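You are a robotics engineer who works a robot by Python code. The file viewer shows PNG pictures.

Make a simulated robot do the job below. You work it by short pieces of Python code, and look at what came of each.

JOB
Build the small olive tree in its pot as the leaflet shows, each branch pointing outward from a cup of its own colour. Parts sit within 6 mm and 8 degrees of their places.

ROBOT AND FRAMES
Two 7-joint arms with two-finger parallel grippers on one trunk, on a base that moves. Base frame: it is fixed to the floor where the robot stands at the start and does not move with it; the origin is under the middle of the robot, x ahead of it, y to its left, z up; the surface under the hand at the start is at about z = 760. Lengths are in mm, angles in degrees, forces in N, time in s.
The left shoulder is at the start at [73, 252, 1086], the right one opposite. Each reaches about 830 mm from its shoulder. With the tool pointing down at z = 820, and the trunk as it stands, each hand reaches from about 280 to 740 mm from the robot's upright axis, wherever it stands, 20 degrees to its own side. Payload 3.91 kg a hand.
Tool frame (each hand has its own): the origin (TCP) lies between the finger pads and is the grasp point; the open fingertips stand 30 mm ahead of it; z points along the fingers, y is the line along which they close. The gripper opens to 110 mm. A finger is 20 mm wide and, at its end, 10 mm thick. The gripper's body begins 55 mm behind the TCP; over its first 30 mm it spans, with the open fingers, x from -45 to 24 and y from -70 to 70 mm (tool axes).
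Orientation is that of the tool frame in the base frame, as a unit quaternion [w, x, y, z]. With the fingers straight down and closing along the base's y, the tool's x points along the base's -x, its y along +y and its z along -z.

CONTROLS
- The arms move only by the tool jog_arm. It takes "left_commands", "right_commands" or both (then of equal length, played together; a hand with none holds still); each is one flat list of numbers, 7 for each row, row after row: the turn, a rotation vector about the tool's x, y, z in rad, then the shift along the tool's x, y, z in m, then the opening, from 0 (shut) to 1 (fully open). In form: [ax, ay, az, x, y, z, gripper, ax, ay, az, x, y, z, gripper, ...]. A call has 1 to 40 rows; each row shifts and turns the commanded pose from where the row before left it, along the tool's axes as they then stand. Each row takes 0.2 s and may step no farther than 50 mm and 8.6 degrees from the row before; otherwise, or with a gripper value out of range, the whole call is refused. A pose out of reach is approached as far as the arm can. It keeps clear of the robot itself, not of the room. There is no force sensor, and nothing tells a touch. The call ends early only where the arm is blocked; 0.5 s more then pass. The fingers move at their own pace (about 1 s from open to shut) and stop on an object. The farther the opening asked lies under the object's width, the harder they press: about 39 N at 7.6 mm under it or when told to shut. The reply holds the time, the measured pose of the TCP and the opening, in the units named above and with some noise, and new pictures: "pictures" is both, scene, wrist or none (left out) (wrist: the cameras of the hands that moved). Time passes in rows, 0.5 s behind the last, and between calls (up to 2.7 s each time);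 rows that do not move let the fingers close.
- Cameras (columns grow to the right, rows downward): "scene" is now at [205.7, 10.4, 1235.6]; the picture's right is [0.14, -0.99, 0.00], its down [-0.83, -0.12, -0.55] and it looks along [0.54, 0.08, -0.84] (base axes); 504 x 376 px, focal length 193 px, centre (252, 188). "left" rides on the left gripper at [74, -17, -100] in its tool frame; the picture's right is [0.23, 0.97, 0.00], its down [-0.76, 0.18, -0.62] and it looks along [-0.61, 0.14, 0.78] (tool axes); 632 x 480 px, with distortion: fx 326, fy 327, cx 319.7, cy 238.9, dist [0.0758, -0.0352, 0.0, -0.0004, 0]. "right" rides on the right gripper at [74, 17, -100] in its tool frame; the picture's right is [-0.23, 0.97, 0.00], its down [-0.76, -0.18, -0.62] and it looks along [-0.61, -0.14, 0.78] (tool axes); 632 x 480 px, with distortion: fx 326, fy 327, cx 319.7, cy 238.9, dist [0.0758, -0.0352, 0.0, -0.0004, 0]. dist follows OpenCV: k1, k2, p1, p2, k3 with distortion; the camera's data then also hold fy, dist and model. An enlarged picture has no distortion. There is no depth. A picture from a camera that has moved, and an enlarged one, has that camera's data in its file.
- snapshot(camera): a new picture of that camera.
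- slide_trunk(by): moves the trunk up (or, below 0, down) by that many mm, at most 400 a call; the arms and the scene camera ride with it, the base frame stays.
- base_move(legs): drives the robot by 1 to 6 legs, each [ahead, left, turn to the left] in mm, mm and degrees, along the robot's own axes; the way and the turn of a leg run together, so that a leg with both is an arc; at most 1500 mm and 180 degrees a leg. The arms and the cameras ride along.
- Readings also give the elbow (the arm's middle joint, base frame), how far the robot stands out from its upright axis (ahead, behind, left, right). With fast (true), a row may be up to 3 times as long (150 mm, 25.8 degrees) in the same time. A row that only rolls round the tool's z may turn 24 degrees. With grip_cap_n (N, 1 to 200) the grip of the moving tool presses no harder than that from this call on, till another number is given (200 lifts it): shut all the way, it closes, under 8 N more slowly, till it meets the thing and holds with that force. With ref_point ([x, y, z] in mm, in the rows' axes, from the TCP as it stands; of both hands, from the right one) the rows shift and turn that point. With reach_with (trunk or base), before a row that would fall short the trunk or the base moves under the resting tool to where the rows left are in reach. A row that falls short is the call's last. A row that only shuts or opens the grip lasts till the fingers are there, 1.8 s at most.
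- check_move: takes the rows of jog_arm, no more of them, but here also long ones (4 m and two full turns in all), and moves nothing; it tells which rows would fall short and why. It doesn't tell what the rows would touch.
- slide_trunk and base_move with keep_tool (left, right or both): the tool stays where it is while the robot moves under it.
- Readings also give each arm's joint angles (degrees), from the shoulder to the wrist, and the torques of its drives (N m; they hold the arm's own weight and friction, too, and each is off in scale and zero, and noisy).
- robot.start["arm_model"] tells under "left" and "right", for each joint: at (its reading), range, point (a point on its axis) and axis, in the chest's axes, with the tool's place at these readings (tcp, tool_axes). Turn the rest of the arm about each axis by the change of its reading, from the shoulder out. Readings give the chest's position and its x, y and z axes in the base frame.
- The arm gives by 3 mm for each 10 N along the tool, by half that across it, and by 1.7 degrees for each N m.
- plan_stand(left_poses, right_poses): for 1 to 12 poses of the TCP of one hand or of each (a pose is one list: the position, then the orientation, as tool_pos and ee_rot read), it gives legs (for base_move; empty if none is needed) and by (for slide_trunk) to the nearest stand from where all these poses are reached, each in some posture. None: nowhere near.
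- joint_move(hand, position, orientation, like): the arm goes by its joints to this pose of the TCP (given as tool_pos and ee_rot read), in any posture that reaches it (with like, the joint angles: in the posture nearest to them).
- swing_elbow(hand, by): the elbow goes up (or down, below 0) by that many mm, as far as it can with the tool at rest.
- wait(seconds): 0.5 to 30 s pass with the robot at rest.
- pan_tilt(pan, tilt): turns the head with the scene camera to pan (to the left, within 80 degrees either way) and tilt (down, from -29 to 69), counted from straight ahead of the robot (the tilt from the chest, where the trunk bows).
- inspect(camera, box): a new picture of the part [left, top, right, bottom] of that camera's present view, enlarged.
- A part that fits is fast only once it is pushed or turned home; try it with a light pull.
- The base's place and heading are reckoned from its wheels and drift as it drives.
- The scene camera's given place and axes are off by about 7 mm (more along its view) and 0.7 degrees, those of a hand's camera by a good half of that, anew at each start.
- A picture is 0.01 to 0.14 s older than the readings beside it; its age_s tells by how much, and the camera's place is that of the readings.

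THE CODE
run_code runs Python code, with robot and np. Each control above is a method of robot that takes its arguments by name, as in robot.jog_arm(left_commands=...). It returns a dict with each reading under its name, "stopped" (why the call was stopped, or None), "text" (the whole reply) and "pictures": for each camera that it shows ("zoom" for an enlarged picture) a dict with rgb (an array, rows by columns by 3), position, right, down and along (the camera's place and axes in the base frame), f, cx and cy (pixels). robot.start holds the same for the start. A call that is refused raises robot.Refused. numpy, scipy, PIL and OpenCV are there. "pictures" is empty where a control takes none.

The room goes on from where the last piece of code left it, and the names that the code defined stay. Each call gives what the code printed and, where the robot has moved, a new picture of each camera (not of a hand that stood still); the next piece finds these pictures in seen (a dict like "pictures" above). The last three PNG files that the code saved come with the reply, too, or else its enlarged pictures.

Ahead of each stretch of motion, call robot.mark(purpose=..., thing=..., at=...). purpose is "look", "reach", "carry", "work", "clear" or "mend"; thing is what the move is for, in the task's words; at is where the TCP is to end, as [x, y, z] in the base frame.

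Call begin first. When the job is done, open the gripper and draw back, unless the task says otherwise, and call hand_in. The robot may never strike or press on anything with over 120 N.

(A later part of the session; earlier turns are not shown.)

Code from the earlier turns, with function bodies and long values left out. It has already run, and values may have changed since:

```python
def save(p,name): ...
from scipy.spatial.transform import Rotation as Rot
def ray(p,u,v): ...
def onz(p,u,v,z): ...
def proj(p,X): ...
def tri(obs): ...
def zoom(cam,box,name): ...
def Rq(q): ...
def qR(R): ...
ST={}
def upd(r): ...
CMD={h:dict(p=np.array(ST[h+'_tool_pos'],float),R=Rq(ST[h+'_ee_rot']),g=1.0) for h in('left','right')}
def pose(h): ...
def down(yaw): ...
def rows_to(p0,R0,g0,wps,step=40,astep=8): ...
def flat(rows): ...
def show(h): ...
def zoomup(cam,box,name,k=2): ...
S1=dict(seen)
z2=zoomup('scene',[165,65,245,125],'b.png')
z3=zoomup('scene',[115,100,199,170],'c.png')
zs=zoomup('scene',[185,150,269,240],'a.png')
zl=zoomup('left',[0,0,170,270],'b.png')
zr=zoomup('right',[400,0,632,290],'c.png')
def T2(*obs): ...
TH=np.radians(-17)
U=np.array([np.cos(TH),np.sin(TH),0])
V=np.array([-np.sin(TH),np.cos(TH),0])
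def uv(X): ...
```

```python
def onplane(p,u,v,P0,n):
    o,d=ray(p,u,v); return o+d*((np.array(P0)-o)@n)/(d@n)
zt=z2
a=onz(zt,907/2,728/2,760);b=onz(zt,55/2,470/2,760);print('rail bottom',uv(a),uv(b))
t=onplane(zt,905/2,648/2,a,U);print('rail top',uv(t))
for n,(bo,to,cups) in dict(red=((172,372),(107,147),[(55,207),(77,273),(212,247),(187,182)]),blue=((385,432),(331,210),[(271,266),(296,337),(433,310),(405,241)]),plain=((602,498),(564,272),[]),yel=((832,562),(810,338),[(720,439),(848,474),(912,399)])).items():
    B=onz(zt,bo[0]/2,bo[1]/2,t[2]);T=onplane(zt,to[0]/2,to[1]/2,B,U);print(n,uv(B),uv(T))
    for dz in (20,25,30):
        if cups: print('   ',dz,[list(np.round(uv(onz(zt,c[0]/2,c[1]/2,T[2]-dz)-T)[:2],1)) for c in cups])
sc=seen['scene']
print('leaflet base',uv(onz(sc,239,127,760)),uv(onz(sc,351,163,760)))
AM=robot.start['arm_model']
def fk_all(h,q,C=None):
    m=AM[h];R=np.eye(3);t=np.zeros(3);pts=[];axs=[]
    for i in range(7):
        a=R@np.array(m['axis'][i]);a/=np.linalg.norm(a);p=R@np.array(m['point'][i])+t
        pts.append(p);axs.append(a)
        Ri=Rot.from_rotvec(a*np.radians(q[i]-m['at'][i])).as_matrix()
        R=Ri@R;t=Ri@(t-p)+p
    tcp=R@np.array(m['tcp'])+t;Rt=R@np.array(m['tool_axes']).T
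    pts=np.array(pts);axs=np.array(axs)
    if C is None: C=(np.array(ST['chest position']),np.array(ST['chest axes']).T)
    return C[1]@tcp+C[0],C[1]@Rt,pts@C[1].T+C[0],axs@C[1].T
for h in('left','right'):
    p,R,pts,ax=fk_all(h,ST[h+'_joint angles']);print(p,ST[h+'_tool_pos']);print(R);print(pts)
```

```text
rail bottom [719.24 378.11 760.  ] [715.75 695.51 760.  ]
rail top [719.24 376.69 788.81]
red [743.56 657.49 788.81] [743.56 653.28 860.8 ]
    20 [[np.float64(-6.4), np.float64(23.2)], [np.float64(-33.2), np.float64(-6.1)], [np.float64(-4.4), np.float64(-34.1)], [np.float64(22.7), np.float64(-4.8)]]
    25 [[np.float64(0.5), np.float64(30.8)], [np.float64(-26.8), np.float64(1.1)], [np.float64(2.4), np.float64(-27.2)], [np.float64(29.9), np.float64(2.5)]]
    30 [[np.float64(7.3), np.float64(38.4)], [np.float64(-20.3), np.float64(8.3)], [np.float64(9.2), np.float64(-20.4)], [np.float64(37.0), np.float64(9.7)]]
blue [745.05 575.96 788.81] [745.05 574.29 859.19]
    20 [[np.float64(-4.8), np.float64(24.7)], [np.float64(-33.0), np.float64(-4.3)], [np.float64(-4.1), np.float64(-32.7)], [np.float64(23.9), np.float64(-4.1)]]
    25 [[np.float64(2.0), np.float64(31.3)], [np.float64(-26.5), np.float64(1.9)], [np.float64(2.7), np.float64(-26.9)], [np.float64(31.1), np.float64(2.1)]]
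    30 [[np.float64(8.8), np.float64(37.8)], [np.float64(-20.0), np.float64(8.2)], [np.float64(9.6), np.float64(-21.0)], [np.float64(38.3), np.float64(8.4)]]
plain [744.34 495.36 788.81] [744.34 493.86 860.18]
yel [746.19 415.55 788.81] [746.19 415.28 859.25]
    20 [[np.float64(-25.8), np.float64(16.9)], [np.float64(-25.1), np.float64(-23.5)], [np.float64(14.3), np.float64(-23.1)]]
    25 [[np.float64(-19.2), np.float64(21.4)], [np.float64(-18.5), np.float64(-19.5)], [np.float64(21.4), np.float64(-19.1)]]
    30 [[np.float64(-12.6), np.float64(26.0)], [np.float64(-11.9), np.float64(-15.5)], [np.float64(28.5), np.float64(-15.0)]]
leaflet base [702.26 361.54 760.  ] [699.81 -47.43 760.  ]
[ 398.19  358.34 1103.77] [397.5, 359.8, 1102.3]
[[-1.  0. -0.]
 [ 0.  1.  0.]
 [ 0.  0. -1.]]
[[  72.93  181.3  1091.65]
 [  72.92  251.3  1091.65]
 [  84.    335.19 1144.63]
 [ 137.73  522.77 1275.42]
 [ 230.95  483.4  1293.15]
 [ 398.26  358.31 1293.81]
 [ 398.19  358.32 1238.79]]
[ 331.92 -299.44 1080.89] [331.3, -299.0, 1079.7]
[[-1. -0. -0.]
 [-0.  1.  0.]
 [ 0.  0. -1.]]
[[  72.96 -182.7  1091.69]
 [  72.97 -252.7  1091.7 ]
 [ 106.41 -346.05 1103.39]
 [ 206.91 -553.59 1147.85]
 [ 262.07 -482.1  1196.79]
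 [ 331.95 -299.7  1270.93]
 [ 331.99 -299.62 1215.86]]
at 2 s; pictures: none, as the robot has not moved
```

```python
from scipy.optimize import least_squares
def skew(a): return np.array([[0,-a[2],a[1]],[a[2],0,-a[0]],[-a[1],a[0],0]])
AX={h:np.array(AM[h]['axis'])/np.linalg.norm(AM[h]['axis'],axis=1)[:,None] for h in AM}
PT={h:np.array(AM[h]['point']) for h in AM};AT={h:np.array(AM[h]['at']) for h in AM};RG={h:np.array(AM[h]['range']) for h in AM}
def fkc(h,q):
    R=np.eye(3);t=np.zeros(3);pts=np.zeros((7,3));axs=np.zeros((7,3));d=np.radians(np.array(q)-AT[h])
    for i in range(7):
        a=R@AX[h][i];p=R@PT[h][i]+t;pts[i]=p;axs[i]=a;K=skew(a)
        Ri=np.eye(3)+np.sin(d[i])*K+(1-np.cos(d[i]))*K@K
        R=Ri@R;t=Ri@(t-p)+p
    return R@np.array(AM[h]['tcp'])+t,R@np.array(AM[h]['tool_axes']).T,pts,axs
def rv(M):
    v=np.array([M[2,1]-M[1,2],M[0,2]-M[2,0],M[1,0]-M[0,1]])/2;s=np.linalg.norm(v);c=(np.trace(M)-1)/2
    return v if s<1e-9 else v/s*np.arctan2(s,c)
def ik(h,p,R,C,q0,it=80,center=True):
    p=C[1].T@(np.array(p,float)-C[0]);Rm=C[1].T@R.as_matrix();q=np.array(q0,float);lo,hi=RG[h].T
    for k in range(it):
        t,Rt,pts,axs=fkc(h,q);e=np.r_[p-t,300*rv(Rm@Rt.T)]
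        J=np.r_[np.cross(axs,t-pts).T,300*axs.T];Jp=J.T@np.linalg.inv(J@J.T+200*np.eye(6))
        dq=np.degrees(Jp@e)
        if center and k<it-10:
            g=np.clip(1/(q-lo+3)**2-1/(hi-q+3)**2,-.01,.01)*1500
            n=np.linalg.svd(J)[2][-1];dq+=n*(n@g)
        q=np.clip(q+dq/max(1,np.abs(dq).max()/15),lo,hi)
    t,Rt,pts,axs=fkc(h,q);e=np.linalg.norm(np.r_[p-t,300*rv(Rm@Rt.T)])
    return q,e,np.minimum(q-lo,hi-q).min(),pts@C[1].T+C[0]
def chest(u0,v0,dz,head=-17):
    Rz=Rot.from_euler('z',head,degrees=True).as_matrix()
    b=30.4-0.046*dz
    return (u0*U+v0*V+Rz@np.array([55.7-0.11*dz,0,1101.8+dz]),Rz@Rot.from_euler('y',b,degrees=True).as_matrix())
K3=np.array([0,0,1.])
def Rbr(az,th):
    # tool above a branch pointing to azimuth az (base), leaning outward by th, camera on the outer side
    r=np.array([np.cos(np.radians(az)),np.sin(np.radians(az)),0]);t=np.radians(th)
    z=-np.sin(t)*r-np.cos(t)*K3;x=np.cos(t)*r-np.sin(t)*K3
    return Rot.from_matrix(np.c_[x,np.cross(z,x),z])
def rad(az): return np.array([np.cos(np.radians(az)),np.sin(np.radians(az)),0])
def seeds(h):
    s=[]
    for b in ([60,40,-40,100],[100,60,-60,90],[40,90,0,90]):
        for w in ([-60,90],[60,-90],[100,-80]):
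            for j in (-100,100): s.append(b+w+[j])
    s=np.array(s,float)
    if h=='left': s[:,2]*=-1
    return s
def best(h,p,R,C):
    o=[ik(h,p,R,C,s,it=50) for s in seeds(h)[[0,1,2,3,6,7,14,15]]];o=[x for x in o if x[1]<2]
    return sorted(o,key=lambda x:-x[2])
import time;t0=time.time()
TC=489*U+517*V
for (u0,v0,dz) in [(40,330,60),(40,400,100)]:
    C=chest(u0,v0,dz);print('stand',u0,v0,dz)
    for nm,zc,th,azs in(('red',964,22,(0,90,180,270)),('yel',1034,5,(45,135,225,315)),('blue',1104,0,(0,90,180,270))):
        for a in azs:
            R=Rbr(a-17,th);g=TC+54*rad(a-17)+K3*(zc+33);p=g-R.apply([0,0,22])
            s=''
            for h in('left','right'):
                o=best(h,p,R,C);s+=f' {h}: '+(f'{o[0][2]:.0f} {np.round(o[0][0]).astype(int)}' if o else 'none')
            print(nm,a,s)
print(time.time()-t0)
```

```text
stand 40 330 60
red 0  left: 18 [ 134   31 -108   82  -58   97   48] right: none
red 90  left: 26 [ 98  62 -59 116 -79  89 143] right: none
red 180  left: 1 [ 124   52  -87  143 -103   92  -89] right: 4 [128 -19 -91  87  79 -92 105]
red 270  left: 20 [ 141   20 -111  106  -75   95  -10] right: 27 [112   4 -77  91  86 -81  -4]
yel 45  left: 19 [137  46 -95 102 -70  96 101] right: none
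yel 135  left: 19 [133  56 -84 124 106 -96  25] right: none
yel 225  left: 21 [141  38 -93 120 -72  94 -54] right: 14 [ 137   -9  -88   81  -75   88 -134]
yel 315  left: 20 [141  32 -99  98 -68  95  20] right: 9 [135 -14 -91  55 -69  93 115]
blue 0  left: 17 [148  36 -98  93 -65  98  57] right: none
blue 90  left: 15 [151  49 -98 107 -64 100 149] right: none
blue 180  left: 15 [ 148   45  -89  117  -61  100 -106] right: 3 [148 -20 -89  61 -61  95 -98]
blue 270  left: 18 [147  33 -93 103 -63  97 -19] right: 11 [144 -12 -89  63 116 -97 -13]
stand 40 400 100
red 0  left: 21 [ 124   21 -104   77  -62   94   54] right: 0 [ 117  -23  -94   26  111 -103 -130]
red 90  left: 27 [ 91  51 -59 117  92 -87 -28] right: none
red 180  left: 6 [ 122   36  -96  138 -110   90  -77] right: 16 [120  -7 -93 103  72 -93 109]
red 270  left: 22 [ 134    8 -110   97  -76   93   -7] right: 34 [103  15 -75 101  82 -81  -7]
yel 45  left: 23 [129  37 -92 101 -74  92 109] right: 2 [ 127  -21  -91   46  103  -98 -157]
yel 135  left: 20 [ 126   44  -85  124  -80   92 -145] right: 8 [130 -15 -90  75 101 -94 135]
yel 225  left: 25 [134  26 -94 116 -77  90 -47] right: 27 [ 130    4  -90   97  -80   86 -132]
yel 315  left: 23 [133  21 -98  93 -72  92  25] right: 23 [128   0 -92  74 -73  89 119]
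blue 0  left: 21 [140  28 -96  92 -69  94  64] right: 11 [ 136  -12  -91   55  110  -97 -112]
blue 90  left: 19 [140  40 -93 108 112 -96 -21] right: 4 [139 -19 -92  56 -66  94 -15]
blue 180  left: 21 [140  35 -89 116 -65  94 -98] right: 17 [141  -6 -90  83 -65  91 -91]
blue 270  left: 22 [140  23 -93 100 -67  93 -13] right: 21 [138   2 -90  82 112 -94  -9]
16.992985248565674
at 2 s; pictures: none, as the robot has not moved
```

```python
print('door frame foot',onz(sc,85,112,0),uv(onz(sc,85,112,0)),'wall foot',uv(onz(sc,104,146,0)),'leg foot',uv(onz(sc,171,247,0)), 'other',uv(onz(sc,42,222,0)))
robot.mark(purpose='look',thing='second pebble half and the way to it',at=list(map(float,CMD['right']['p'])))
r=upd(robot.pan_tilt(pan=-40,tilt=52));S2=r['pictures']['scene']
z=zoomup('scene',[150,0,504,376],'a.png')
```

```text
door frame foot [1689.81 1957.5     0.  ] [1043.66 2366.02    0.  ] wall foot [ 771.46 1798.11    0.  ] leg foot [298.44 690.48   0.  ] other [  61.56 1601.54    0.  ]
at 3 s; pictures: scene, a.png
```

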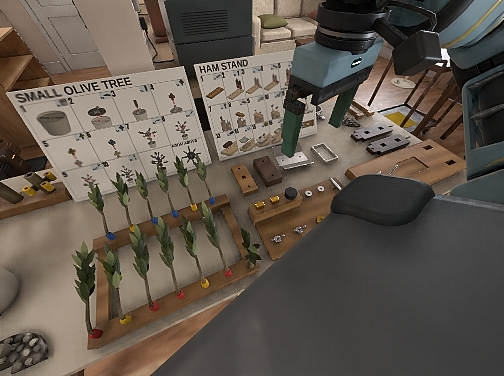

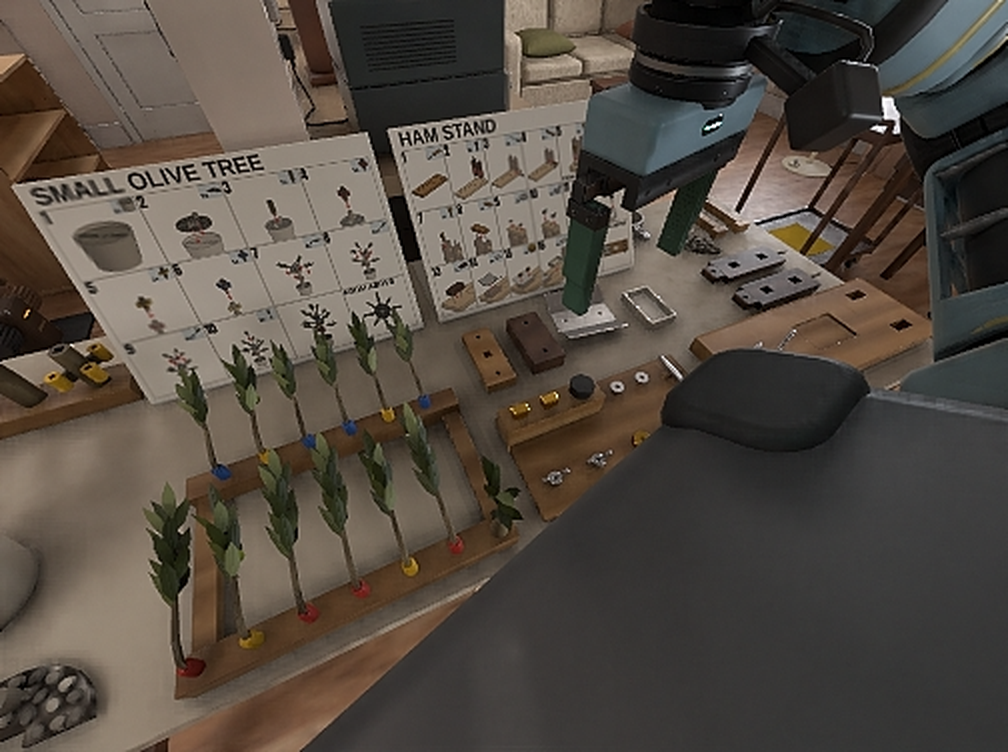

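```python
z=zoomup('scene',[335,85,419,148],'a.png');zp=z
zh=zoomup('scene',[270,0,470,170],'b.png')
z=zoomup('scene',[215,205,299,290],'c.png');ztop=z
print(uv(onz(S2,356,124,770)), 'table corner',uv(onz(S2,383,112,760)),uv(onz(S2,440,152,760)))
for h in 'right',:
    p,R=pose(h)
    print(proj(zh,[p+R.apply(x) for x in ([0,0,0],[74,17,-100],[24,70,-55],[24,-70,-55],[-45,70,-55],[0,55,30],[0,-55,30])])*2)
```

```text
[ 687.71 -678.99  770.  ] table corner [ 724.5  -874.61  760.  ] [ 432.58 -858.    760.  ]
[[269.88 525.63]
 [636.31 274.21]
 [227.88 471.5 ]
 [518.44 320.47]
 [ 41.06 374.48]
 [146.97 660.67]
 [337.2  542.99]]
at 3 s; pictures: a.png, b.png, c.png
```

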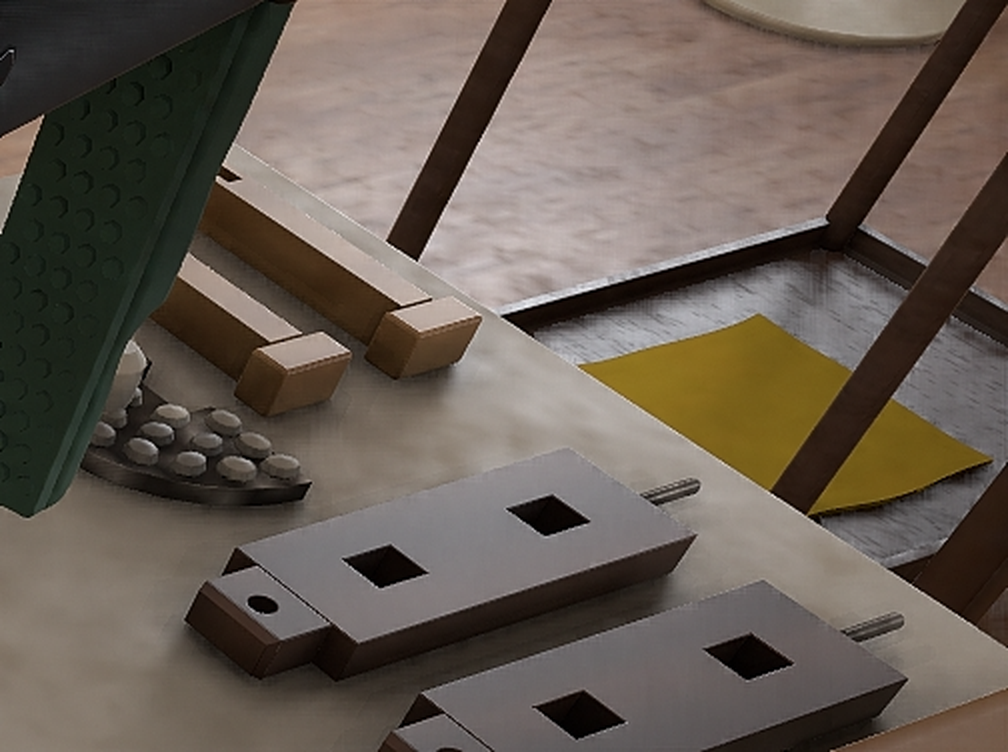

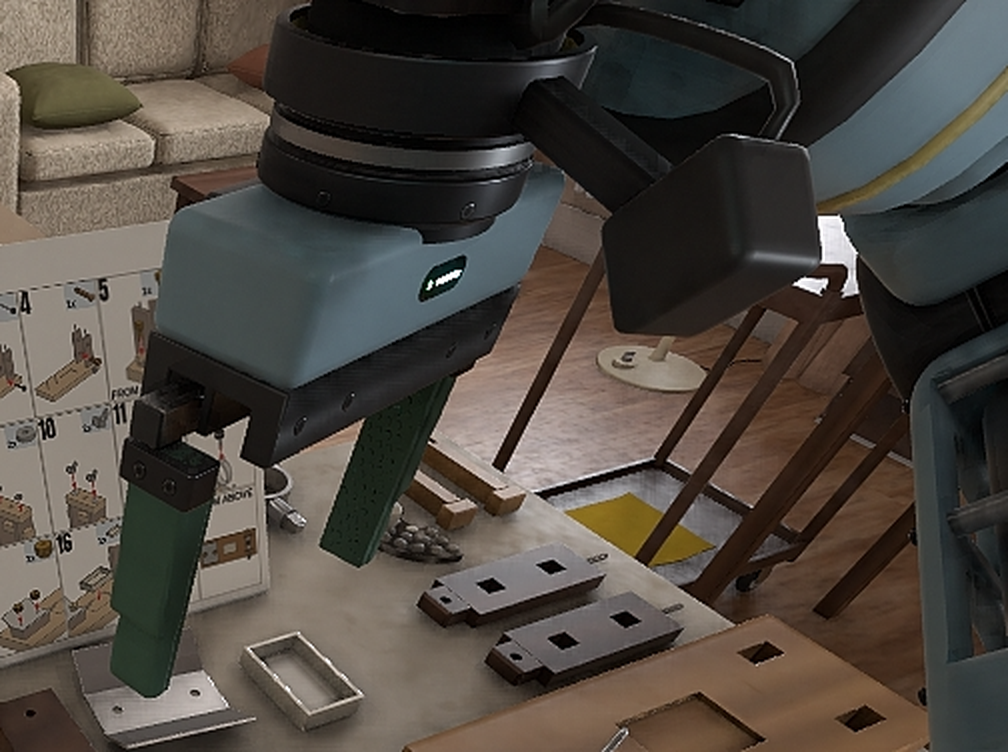

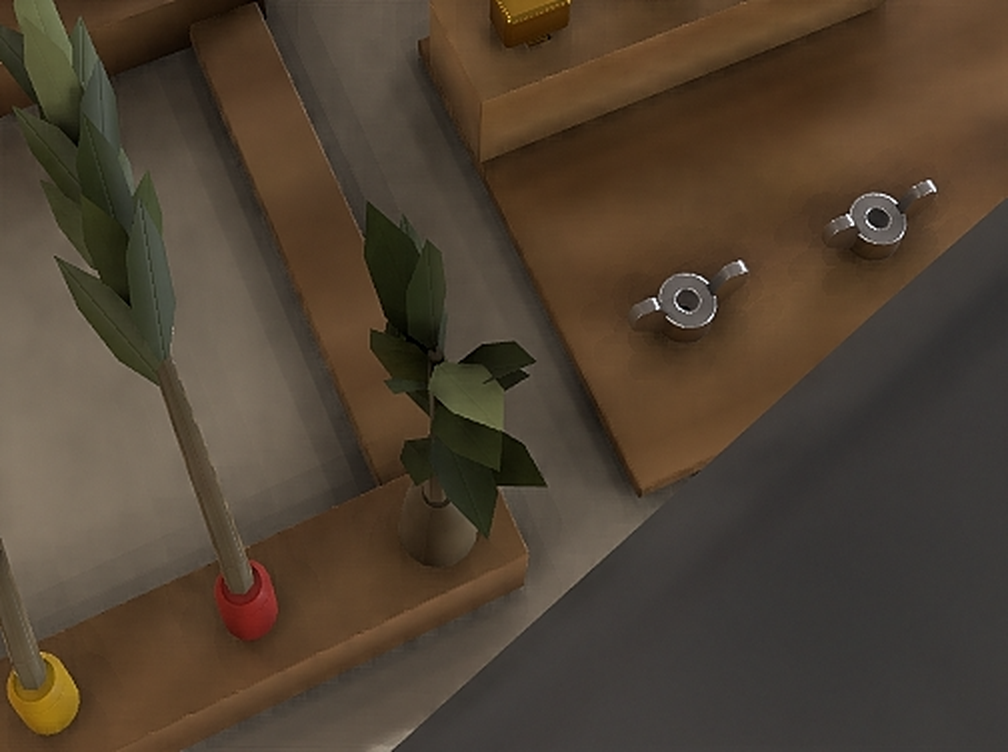

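```python
print('trolley wheel',uv(onz(zh,750/2,590/2,0)),'leg',uv(onz(zh,820/2,615/2,0)),'far',uv(onz(zh,660/2,462/2,120)))
print('corner of half',uv(onz(zp,310/2,483/2,767)),'knob',uv(onz(zp,118/2,352/2,790)),uv(onz(S1['right'],7,276,790)))
for (u0,v0,dz,hd) in [(30,-330,-60,0),(30,-380,-60,-17),(30,-380,-100,-8)]:
    C=chest(u0,v0,dz,hd)
    for th in (0,15):
        R=down(-17)*Rot.from_euler('y',th,degrees=True)
        o=best('right',725*U-660*V+K3*800,R,C);print(u0,v0,dz,hd,th,R.apply([0,0,1]),(o[0][0],o[0][2]) if o else None)
```

```text
trolley wheel [ 1056.65 -2342.17     0.  ] leg [  927.06 -2406.26     0.  ] far [ 1435.46 -2382.35   120.  ]
corner of half [ 674.56 -694.45  767.  ] knob [ 741.41 -654.21  790.  ] [ 749.99 -668.89  790.  ]
30 -330 -60 0 0 [ 0.  0. -1.] (array([101.33,  59.97, -62.16,  70.03,  76.92, -94.37,  23.93]), np.float64(20.630674918151115))
30 -330 -60 0 15 [-0.25  0.08 -0.97] (array([117.79,  51.06, -89.25,  48.97,  93.58, -99.68,  15.07]), np.float64(15.315491119589609))
30 -380 -60 -17 0 [ 0.  0. -1.] (array([112.11,  21.79, -68.81,  42.63,  70.53, -93.68,  18.3 ]), np.float64(21.31644729898494))
30 -380 -60 -17 15 [-0.25  0.08 -0.97] None
30 -380 -100 -8 0 [ 0.  0. -1.] (array([ 123.86,   43.91,  -87.88,   63.77,  -91.32,   90.83, -151.16]), np.float64(20.835362161944147))
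30 -380 -100 -8 15 [-0.25  0.08 -0.97] (array([ 126.89,   31.23,  -97.84,   38.18,  100.49, -101.47,   15.99]), np.float64(13.529515146322808))
at 3 s; pictures: none, as the robot has not moved
```

```python
def resync(h):
    p,R=pose(h);CMD[h].update(p=p,R=R)
robot.mark(purpose='reach',thing='far pebble half',at=list(map(float,745*U-660*V+K3*800)))
d=25*U-340*V
r=upd(robot.base_move(legs=[[float(d[0]),float(d[1]),0]]));print(r['text'])
for h in CMD: resync(h)
S3=r['pictures']['scene']
```

```text
t: 7.1
left_tool_pos: [329.0, 17.0, 1102.1]
left_ee_rot: [0.0, 0.005, 1.0, 0.0]
left_grip_width: 110.1
left_joint angles: [18.6, 122.8, 30.7, 114.3, 125.7, -90.2, 36.8]
left_joint torques: [8.71, 9.15, 5.14, -4.36, 0.07, 0.02, -0.05]
left_elbow: [69.6, 187.8, 1275.4]
right_tool_pos: [254.9, -638.9, 1079.6]
right_ee_rot: [0.0, 0.005, 1.0, 0.0]
right_grip_width: 110.2
right_joint angles: [139.7, 69.0, -72.6, 131.5, -59.8, 110.7, -110.8]
right_joint torques: [9.68, -2.66, 5.96, -4.08, -0.01, 0.06, 0.19]
right_elbow: [129.1, -893.9, 1145.2]
trunk travel left (down, up): [-355.0, 159.0]
robot x, y, heading: [-73.9, -339.1, -0.6]
stands out: [450.0, 305.0, 604.0, 622.0]
chest position: [-18.1, -338.8, 1100.2]
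chest axes: [[0.8623, -0.0088, -0.5063], [0.0104, 0.9999, 0.0002], [0.5062, -0.0054, 0.8624]]
head pan, tilt: [-40.0, 51.9]
at 7 s; pictures: scene, right, left
```

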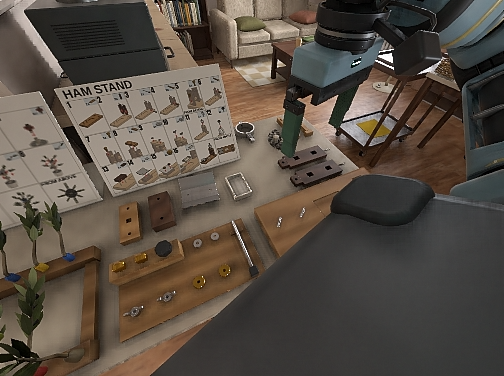

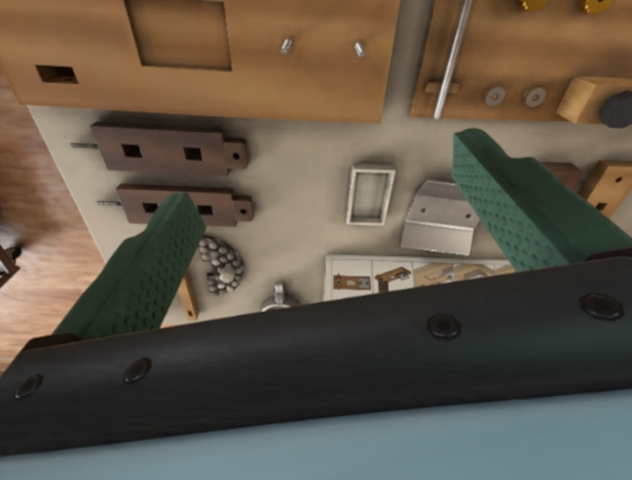

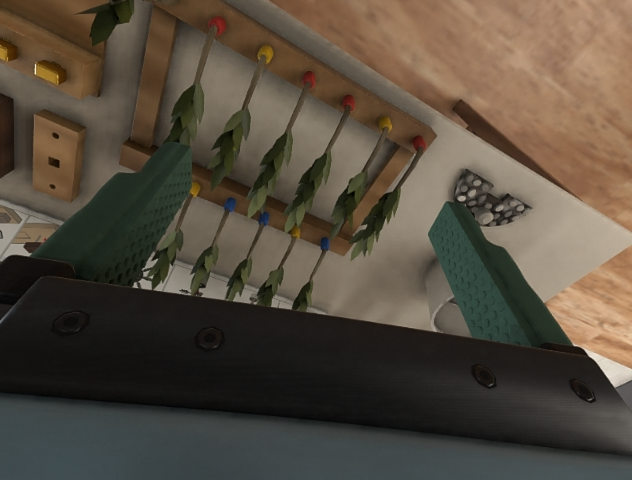

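```python
S3=dict(seen)
za=zoomup('right',[170,215,310,325],'a.png')
zb=zoomup('scene',[230,100,314,163],'b.png')
zc=zoomup('scene',[0,180,130,376],'c.png')
```

```text
at 7 s; pictures: a.png, b.png, c.png
```

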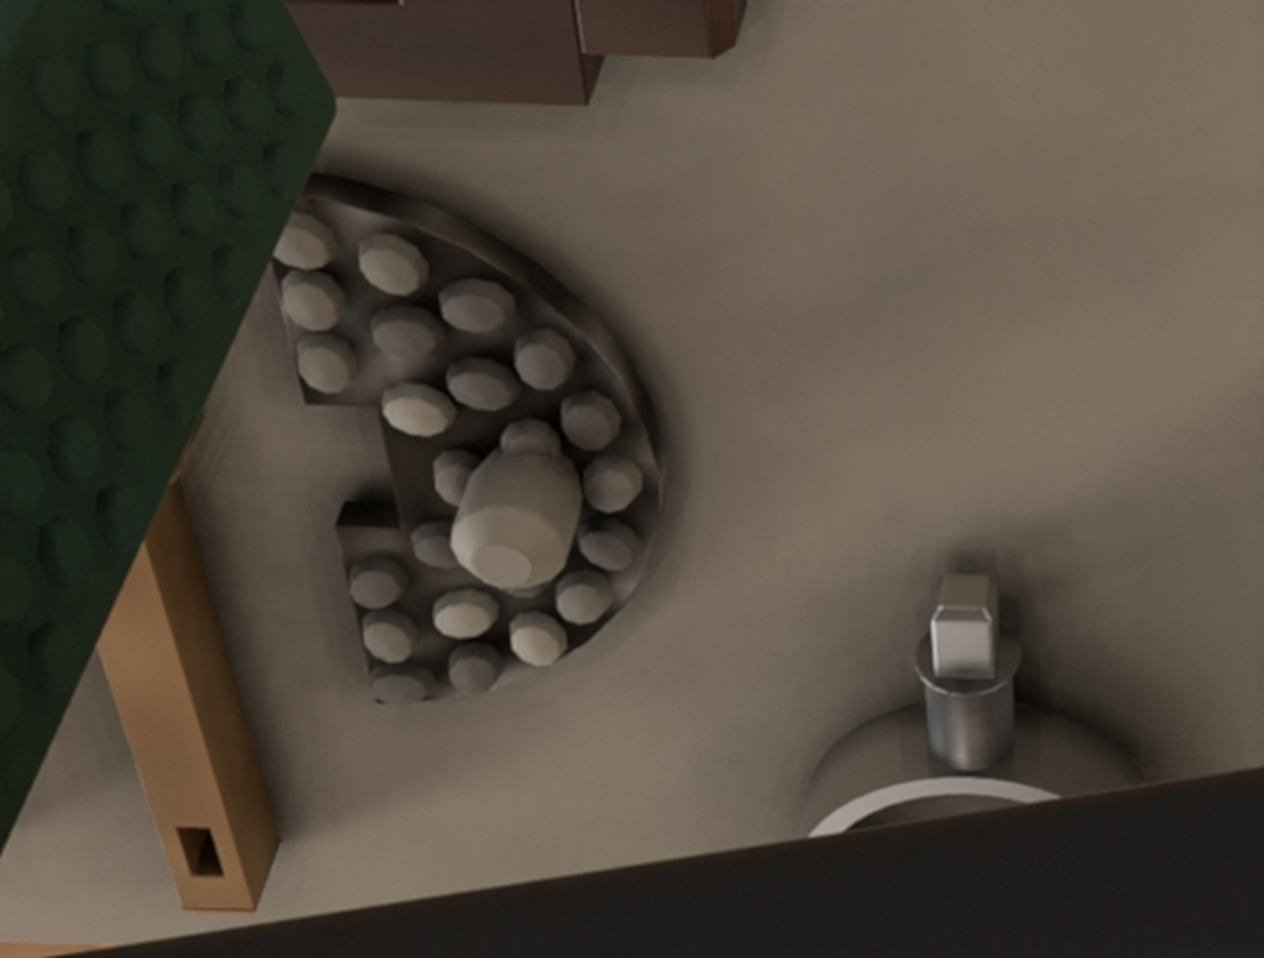

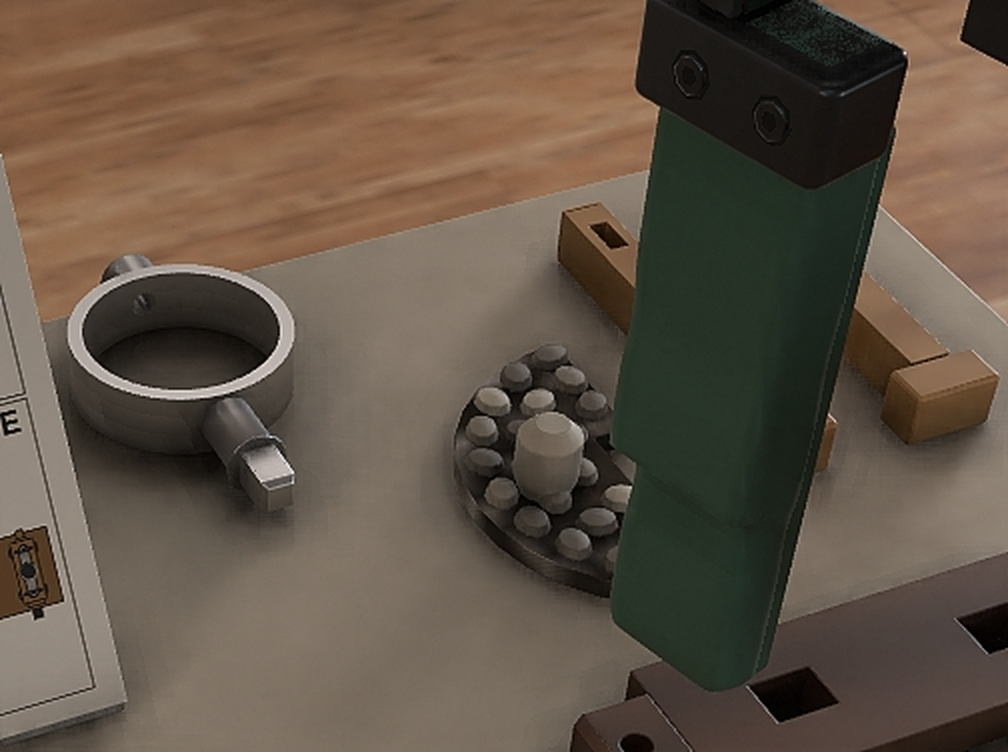

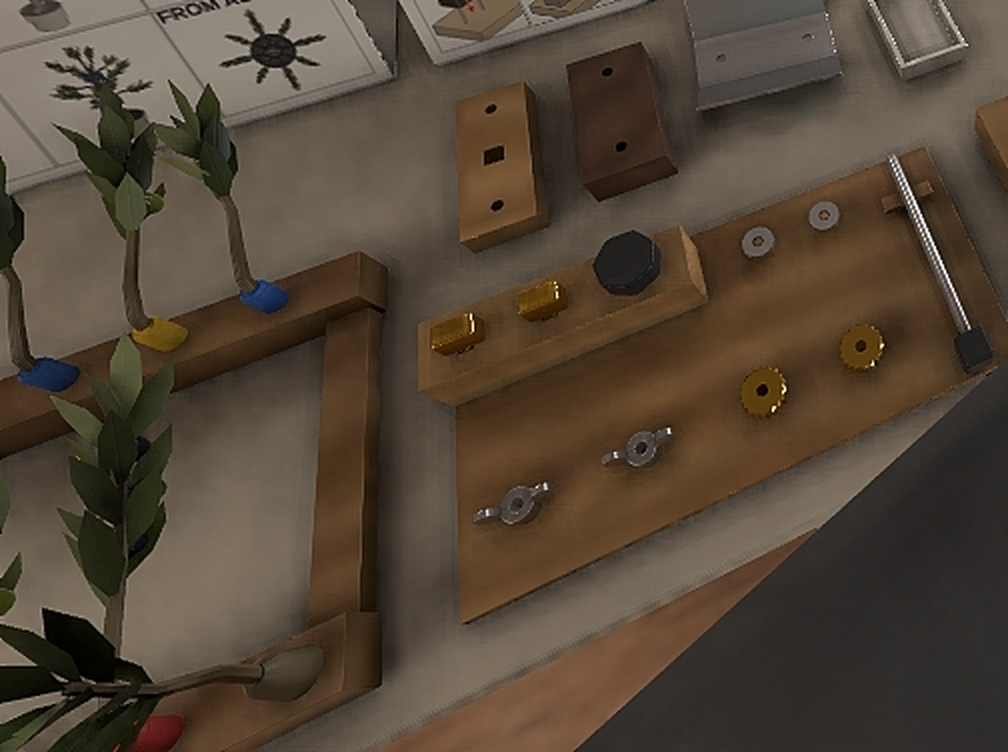

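```python
K,e=T2((za,502,565),(zb,550,424));print(K,uv(K),e)
for n,o in dict(p1=((za,465,612),(zb,538,401)),p2=((za,538,638),(zb,492,400)),bar=((za,200,850),(zb,609,234)),stud=((za,965,645),(zb,269,464))).items():
    X,e=T2(*o);print(n,uv(X),e)
print('edge',[uv(onz(za,u/2,v/2,767)) for u,v in((273,262),(305,403),(338,526),(375,700))])
print('leaflet corner',uv(onz(zb,125/2,705/2,760)))
Rk=down(-107.6)
def plan(h,wps,**kw):
    c=CMD[h];return rows_to(c['p'],c['R'],c['g'],wps,**kw)
def chk(h,wps,**kw):
    rows=plan(h,wps,**kw)[0];print(len(rows),'rows:',robot.check_move(**{h+'_commands':flat(rows)})['text'])
chk('right',[dict(p=[K[0],K[1],900],R=Rk,g=.45),dict(p=[K[0],K[1],805])])
```

```text
[ 548.68 -884.47  766.35] [ 783.3  -685.41  766.35] [2.9, 2.9]
p1 [ 819.61 -702.16  746.22] [2.8, 2.8]
p2 [ 825.62 -686.81  747.27] [2.9, 2.9]
bar [ 892.71 -769.91  754.07] [4.0, 4.0]
stud [ 805.05 -591.58  763.35] [2.8, 2.8]
edge [array([ 707.89, -718.47,  767.  ]), array([ 743.69, -718.31,  767.  ]), array([ 777.38, -717.13,  767.  ]), array([ 829.73, -717.38,  767.  ])]
leaflet corner [ 715.93 -506.07  760.  ]
17 rows: every row is in reach
at 7 s; pictures: scene
```

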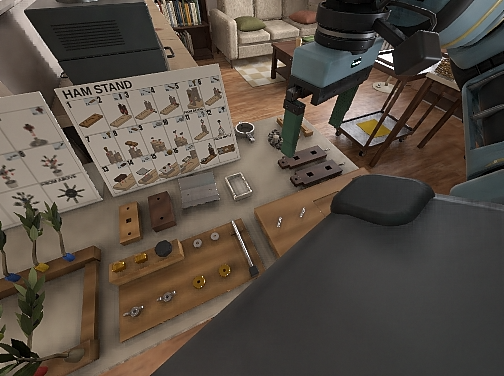

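```python
K=(onz(za,251,282.5,795)+onz(zb,275,212,795))/2;print(uv(onz(za,251,282.5,795)),uv(onz(zb,275,212,795)))
LOG=[]
def go(h,wps,cap=None,pictures=None,**kw):
    rows,p,R,g=plan(h,wps,**kw)
    a={h+'_commands':flat(rows)}
    if cap: a['grip_cap_n']=cap
    if pictures: a['pictures']=pictures
    r=upd(robot.jog_arm(**a));CMD[h].update(p=p,R=R,g=g)
    if r['stopped']: print('STOPPED',r['stopped']);print(r['text'])
    show(h);return r
robot.mark(purpose='reach',thing='far pebble half',at=[float(K[0]),float(K[1]),805])
r=go('right',[dict(p=[K[0],K[1],880],R=Rk,g=.45)]);print(r['text'])
```

```text
[ 757.48 -675.55  795.  ] [ 746.08 -663.99  795.  ]
right pos [ 520.8 -858.5  880.2] err [-2.31  1.81  0.2 ] rot err [ 0.14  0.39 -0.13] grip 49.1 J [117.0, 53.8, -88.1, 56.7, -91.0, 88.6, -69.9]
t: 10.3
left_tool_pos: [329.1, 17.1, 1102.0]
left_ee_rot: [0.0, 0.005, 1.0, 0.0]
left_grip_width: 110.1
left_joint angles: [18.3, 122.8, 30.6, 114.5, 125.5, -89.9, 36.8]
left_joint torques: [8.16, 9.23, 5.21, -4.36, 0.07, 0.0, -0.09]
left_elbow: [67.8, 188.2, 1275.4]
right_tool_pos: [520.8, -858.5, 880.2]
right_ee_rot: [-0.003, 0.808, 0.59, -0.002]
right_grip_width: 49.1
right_joint angles: [117.0, 53.8, -88.1, 56.7, -91.0, 88.6, -69.9]
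right_joint torques: [17.77, 1.59, 6.89, -0.33, -0.1, -0.04, 0.19]
right_elbow: [214.1, -843.4, 1081.6]
right joints allow a turn about the tool's z of: [240.0, -100.0]
trunk travel left (down, up): [-355.0, 159.0]
robot x, y, heading: [-74.0, -339.2, -0.6]
stands out: [662.0, 305.0, 605.0, 578.0]
chest position: [-19.0, -338.6, 1103.0]
chest axes: [[0.8634, -0.009, -0.5045], [0.0104, 0.9999, 0.0], [0.5044, -0.0052, 0.8634]]
head pan, tilt: [-40.0, 51.9]
at 10 s; pictures: scene, right
```

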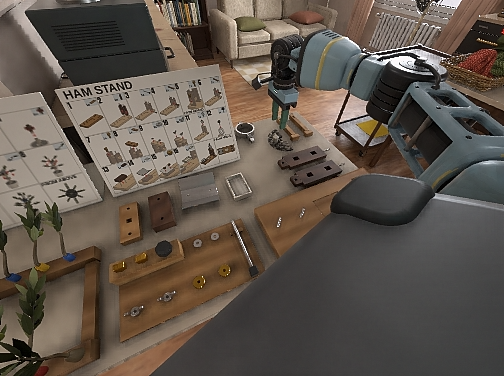

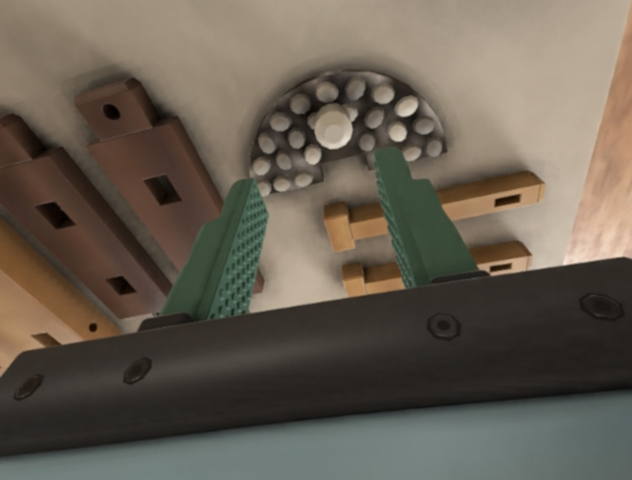

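```python
zd=zoomup('right',[235,50,465,225],'a.png')
ze=zoomup('scene',[240,85,324,160],'b.png')
```

```text
at 10 s; pictures: a.png, b.png
```

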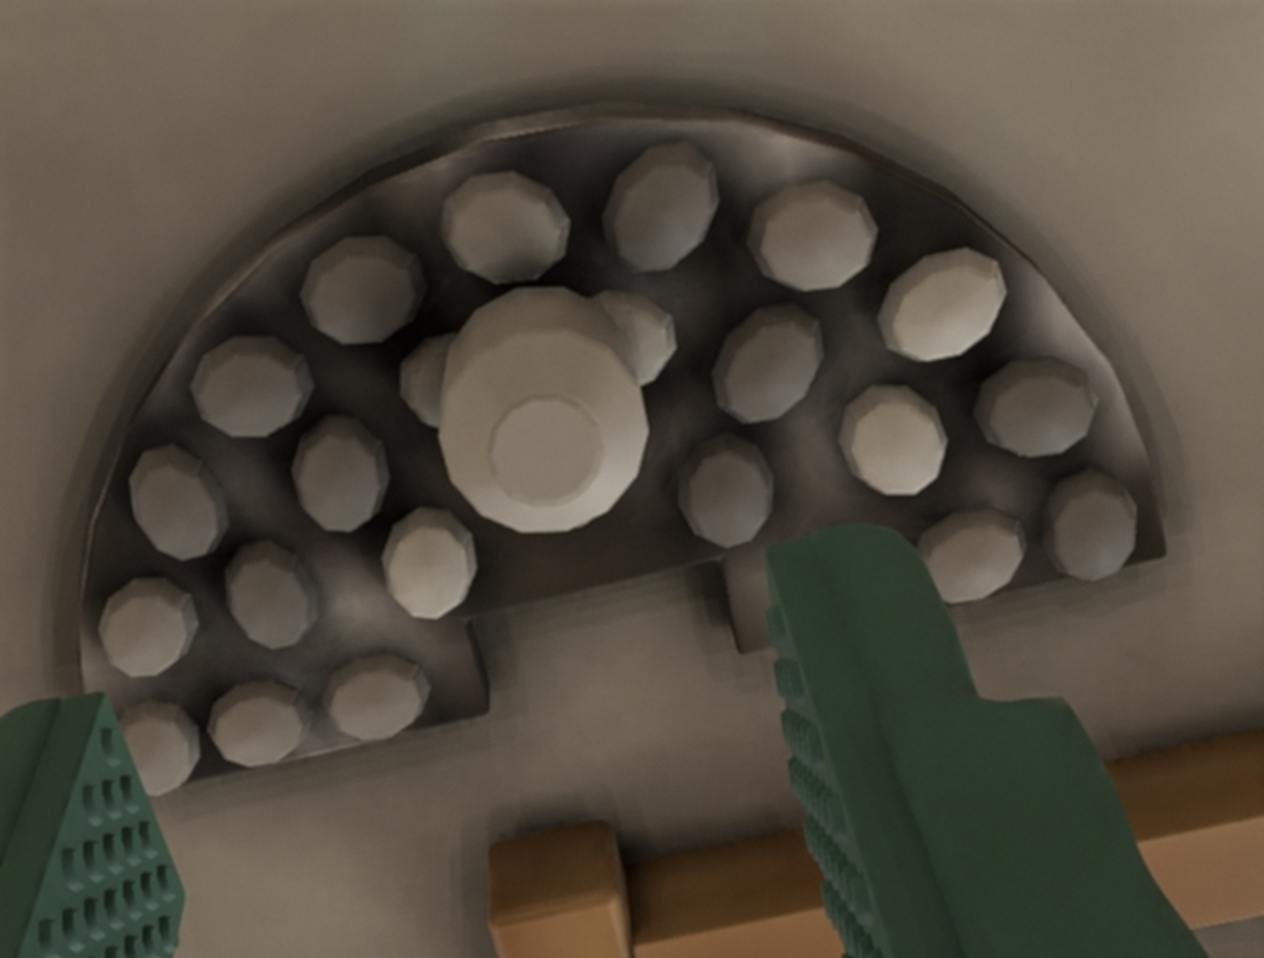

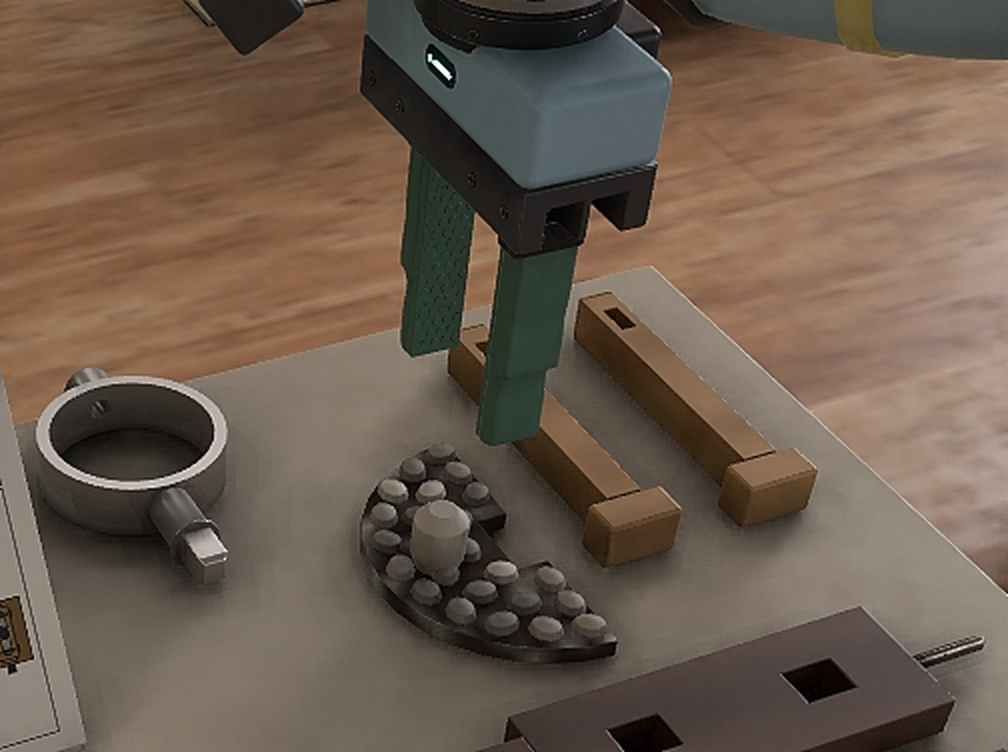

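```python
P={}
for n,o in dict(knob=((za,502,565),(zd,546,450)),n1=((za,305,403),(zd,488,711)),n2=((za,338,526),(zd,740,652)),n3=((za,381,405),(zd,466,617)),n4=((za,400,526),(zd,722,558)),c=((za,375,700),(zd,1165,554)),peb=((za,465,612),(zd,895,443))).items():
    X,e=T2(*o);P[n]=X;print(n,X,uv(X),e)
print('scene+wrist',T2((ze,441,511),(zd,546,450)),T2((ze,616,641),(zd,120,792)))
p,R=pose('right');w=ST['right_grip_width']/2
for s in(-1,1):
    for x in(10,-10): print(s,x,proj(zd,p+R.apply([x,s*w,30]))*2,proj(ze,p+R.apply([x,s*w,30]))*2)
```

```text
knob [ 529.03 -864.98  792.31] [ 758.81 -672.51  792.31] [3.8, 3.8]
n1 [ 501.01 -900.72  766.43] [ 742.46 -714.88  766.43] [3.4, 3.4]
n2 [ 533.8  -909.98  766.08] [ 776.53 -714.14  766.08] [3.1, 3.1]
n3 [ 505.46 -887.22  766.15] [ 742.77 -700.67  766.15] [3.0, 3.0]
n4 [ 537.25 -897.6   765.69] [ 776.21 -701.3   765.69] [3.6, 3.6]
c [ 586.05 -926.96  763.49] [ 831.46 -715.11  763.49] [3.5, 3.5]
peb [ 561.74 -893.88  767.93] [ 798.54 -690.59  767.93] [3.5, 3.5]
scene+wrist (array([ 528.82, -864.01,  784.13]), [0.1, 0.1]) (array([ 449.77, -883.5 ,  760.47]), [0.9, 0.9])
-1 10 [[123.47 698.78]] [[471.21 418.25]]
-1 -10 [[201.82 898.47]] [[521.92 405.14]]
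1 10 [[728.42 568.3 ]] [[407.83 345.23]]
1 -10 [[761.83 787.53]] [[456.95 333.13]]
at 10 s; pictures: none, as the robot has not moved
```

```python
K=onz(zd,273,225,790.5);print(K)
E=[onz(zd,u/2,v/2,766) for u,v in((220,772),(488,711),(740,652),(1165,554))];print(E)
d=E[-1]-E[0];ang=np.degrees(np.arctan2(d[1],d[0]));mid=(E[1]+E[2])/2;print(ang,mid,np.linalg.norm((K-mid)[:2]),np.linalg.norm(E[3]-mid),'arc',np.linalg.norm(onz(zd,320,58,766)-mid))
Rk=down(ang-90)
err=pose('right')[0]-CMD['right']['p']
tgt=np.array([K[0],K[1],805.5])-err*[1,1,0]
r=go('right',[dict(p=tgt+[0,0,30],R=Rk,g=.38),dict(p=tgt,step=20)])
```

```text
[ 529.88 -861.75  790.5 ]
[array([ 465.69, -886.6 ,  766.  ]), array([ 501.92, -897.22,  766.  ]), array([ 534.5 , -906.54,  766.  ]), array([ 586.11, -921.5 ,  766.  ])]
-16.162141806704774 [ 518.21 -901.88  766.  ] 41.79127076770679 70.67851897214102 arc 68.00189573444588
right pos [ 532.6 -862.7  807.6] err [0.41 0.86 2.1 ] rot err [ 0.11 -0.34 -0.1 ] grip 42.2 J [110.6, 49.9, -88.1, 49.6, -91.0, 80.9, -74.7]
at 11 s; pictures: scene, right
```

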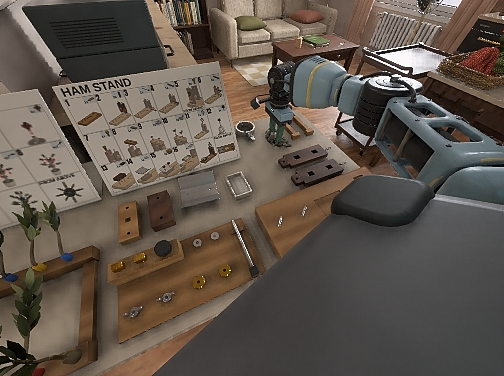

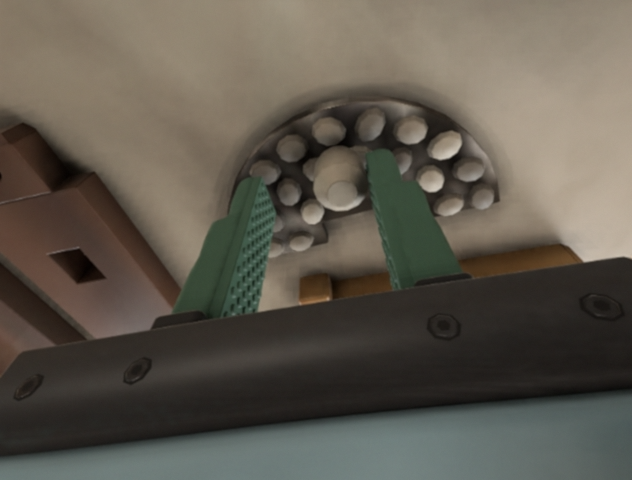

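```python
zf=zoomup('right',[220,85,510,290],'a.png')
zg=zoomup('scene',[240,95,324,160],'b.png')
print(ST['chest position'],ST['trunk travel left (down, up)'])
```

```text
[-17.1, -338.6, 1096.0] [-350.0, 164.0]
at 11 s; pictures: a.png, b.png
```

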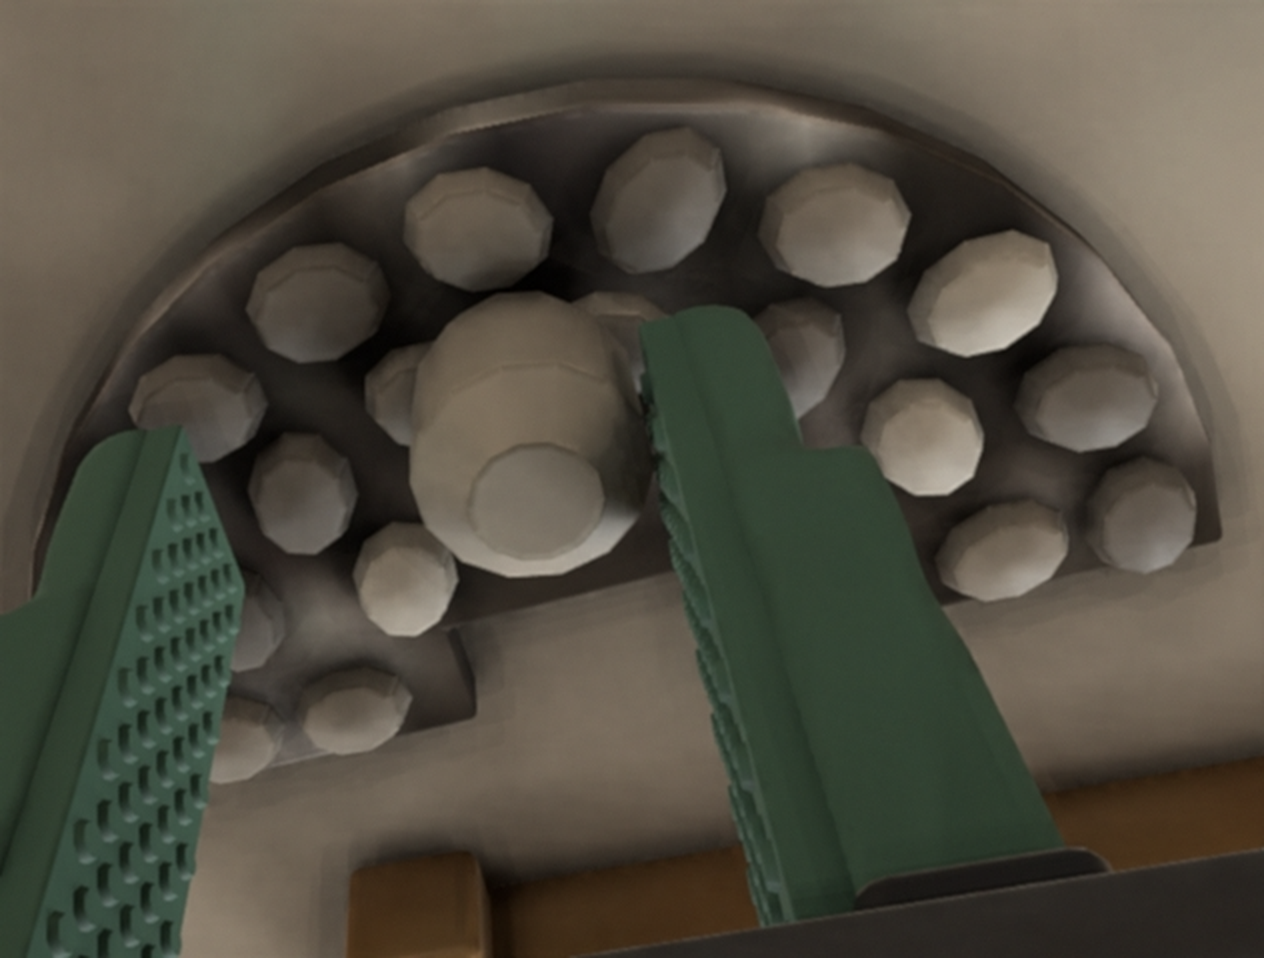

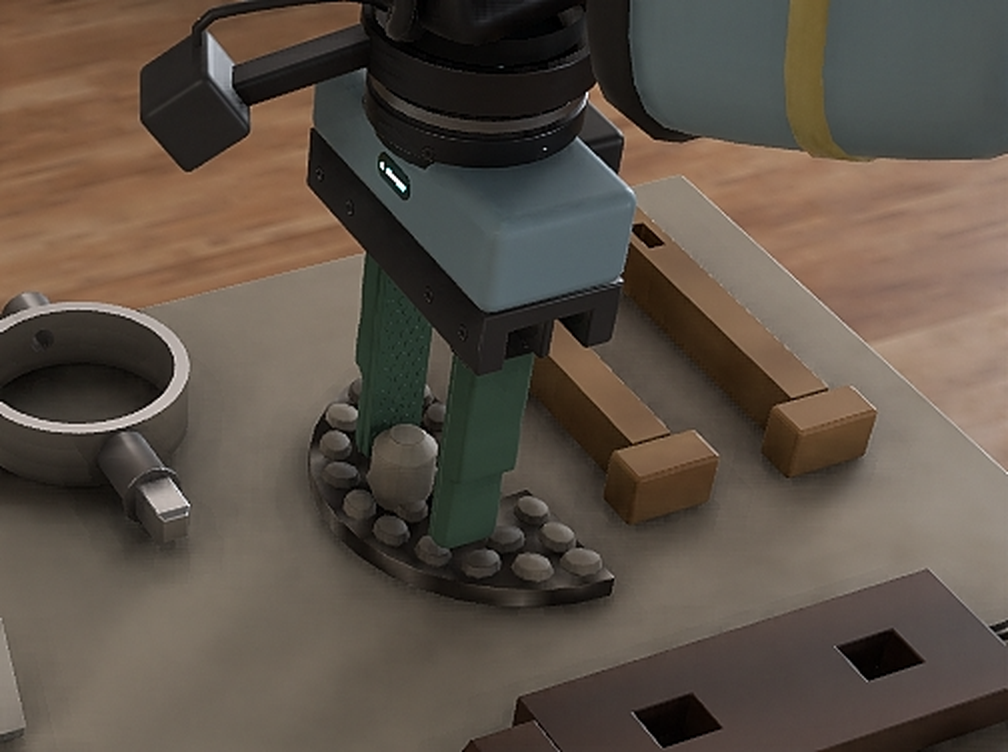

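```python
p,R=pose('right')
def intool(h,X):
    p,R=pose(h);return R.inv().apply(np.array(X)-p)
for n,o in dict(knob=((zd,546,450),(zf,536,501)),knob2=((zg,408,435),(zf,536,501)),n1=((zd,488,711),(zf,475,716)),c=((zd,1165,554),(zf,1221,539)),c2=((zd,895,443),(zf,922,440))).items():
    X,e=T2(*o);print(n,X,intool('right',X),e)
print(intool('right',onz(zf,268,250.5,790.5)))
w=ST['right_grip_width']/2
for s in(-1,1):
    for x in(10,-10): print(s,x,proj(zf,p+R.apply([x,s*w,30]))*2,proj(zg,p+R.apply([x,s*w,30]))*2)
print(intool('right',zf['position']),[R.inv().apply(zf[k]) for k in('right','down','along')])
```

```text
knob [ 534.48 -867.72  777.9 ] [-4.4   3.06 29.7 ] [6.8, 6.8]
knob2 [ 543.12 -864.24  785.57] [ 1.38 10.41 22.09] [0.7, 0.7]
n1 [ 507.38 -903.07  758.5 ] [-45.99 -13.16  48.86] [7.8, 7.8]
c [ 590.7  -901.5   792.43] [-21.04  66.56  15.44] [8.8, 8.8]
c2 [ 569.95 -879.75  785.69] [-5.99 40.52 22.1 ] [8.0, 8.0]
[ 3.54 10.62 17.17]
-1 10 [[206.78 443.63]] [[429.57 514.43]]
-1 -10 [[266.62 603.11]] [[482.86 498.83]]
1 10 [[623.11 354.  ]] [[369.74 441.96]]
1 -10 [[651.89 526.97]] [[421.8  427.33]]
[ 73.32  17.47 -99.65] [array([-0.23,  0.97, -0.  ]), array([-0.76, -0.18, -0.62]), array([-0.61, -0.14,  0.78])]
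at 11 s; pictures: none, as the robot has not moved
```

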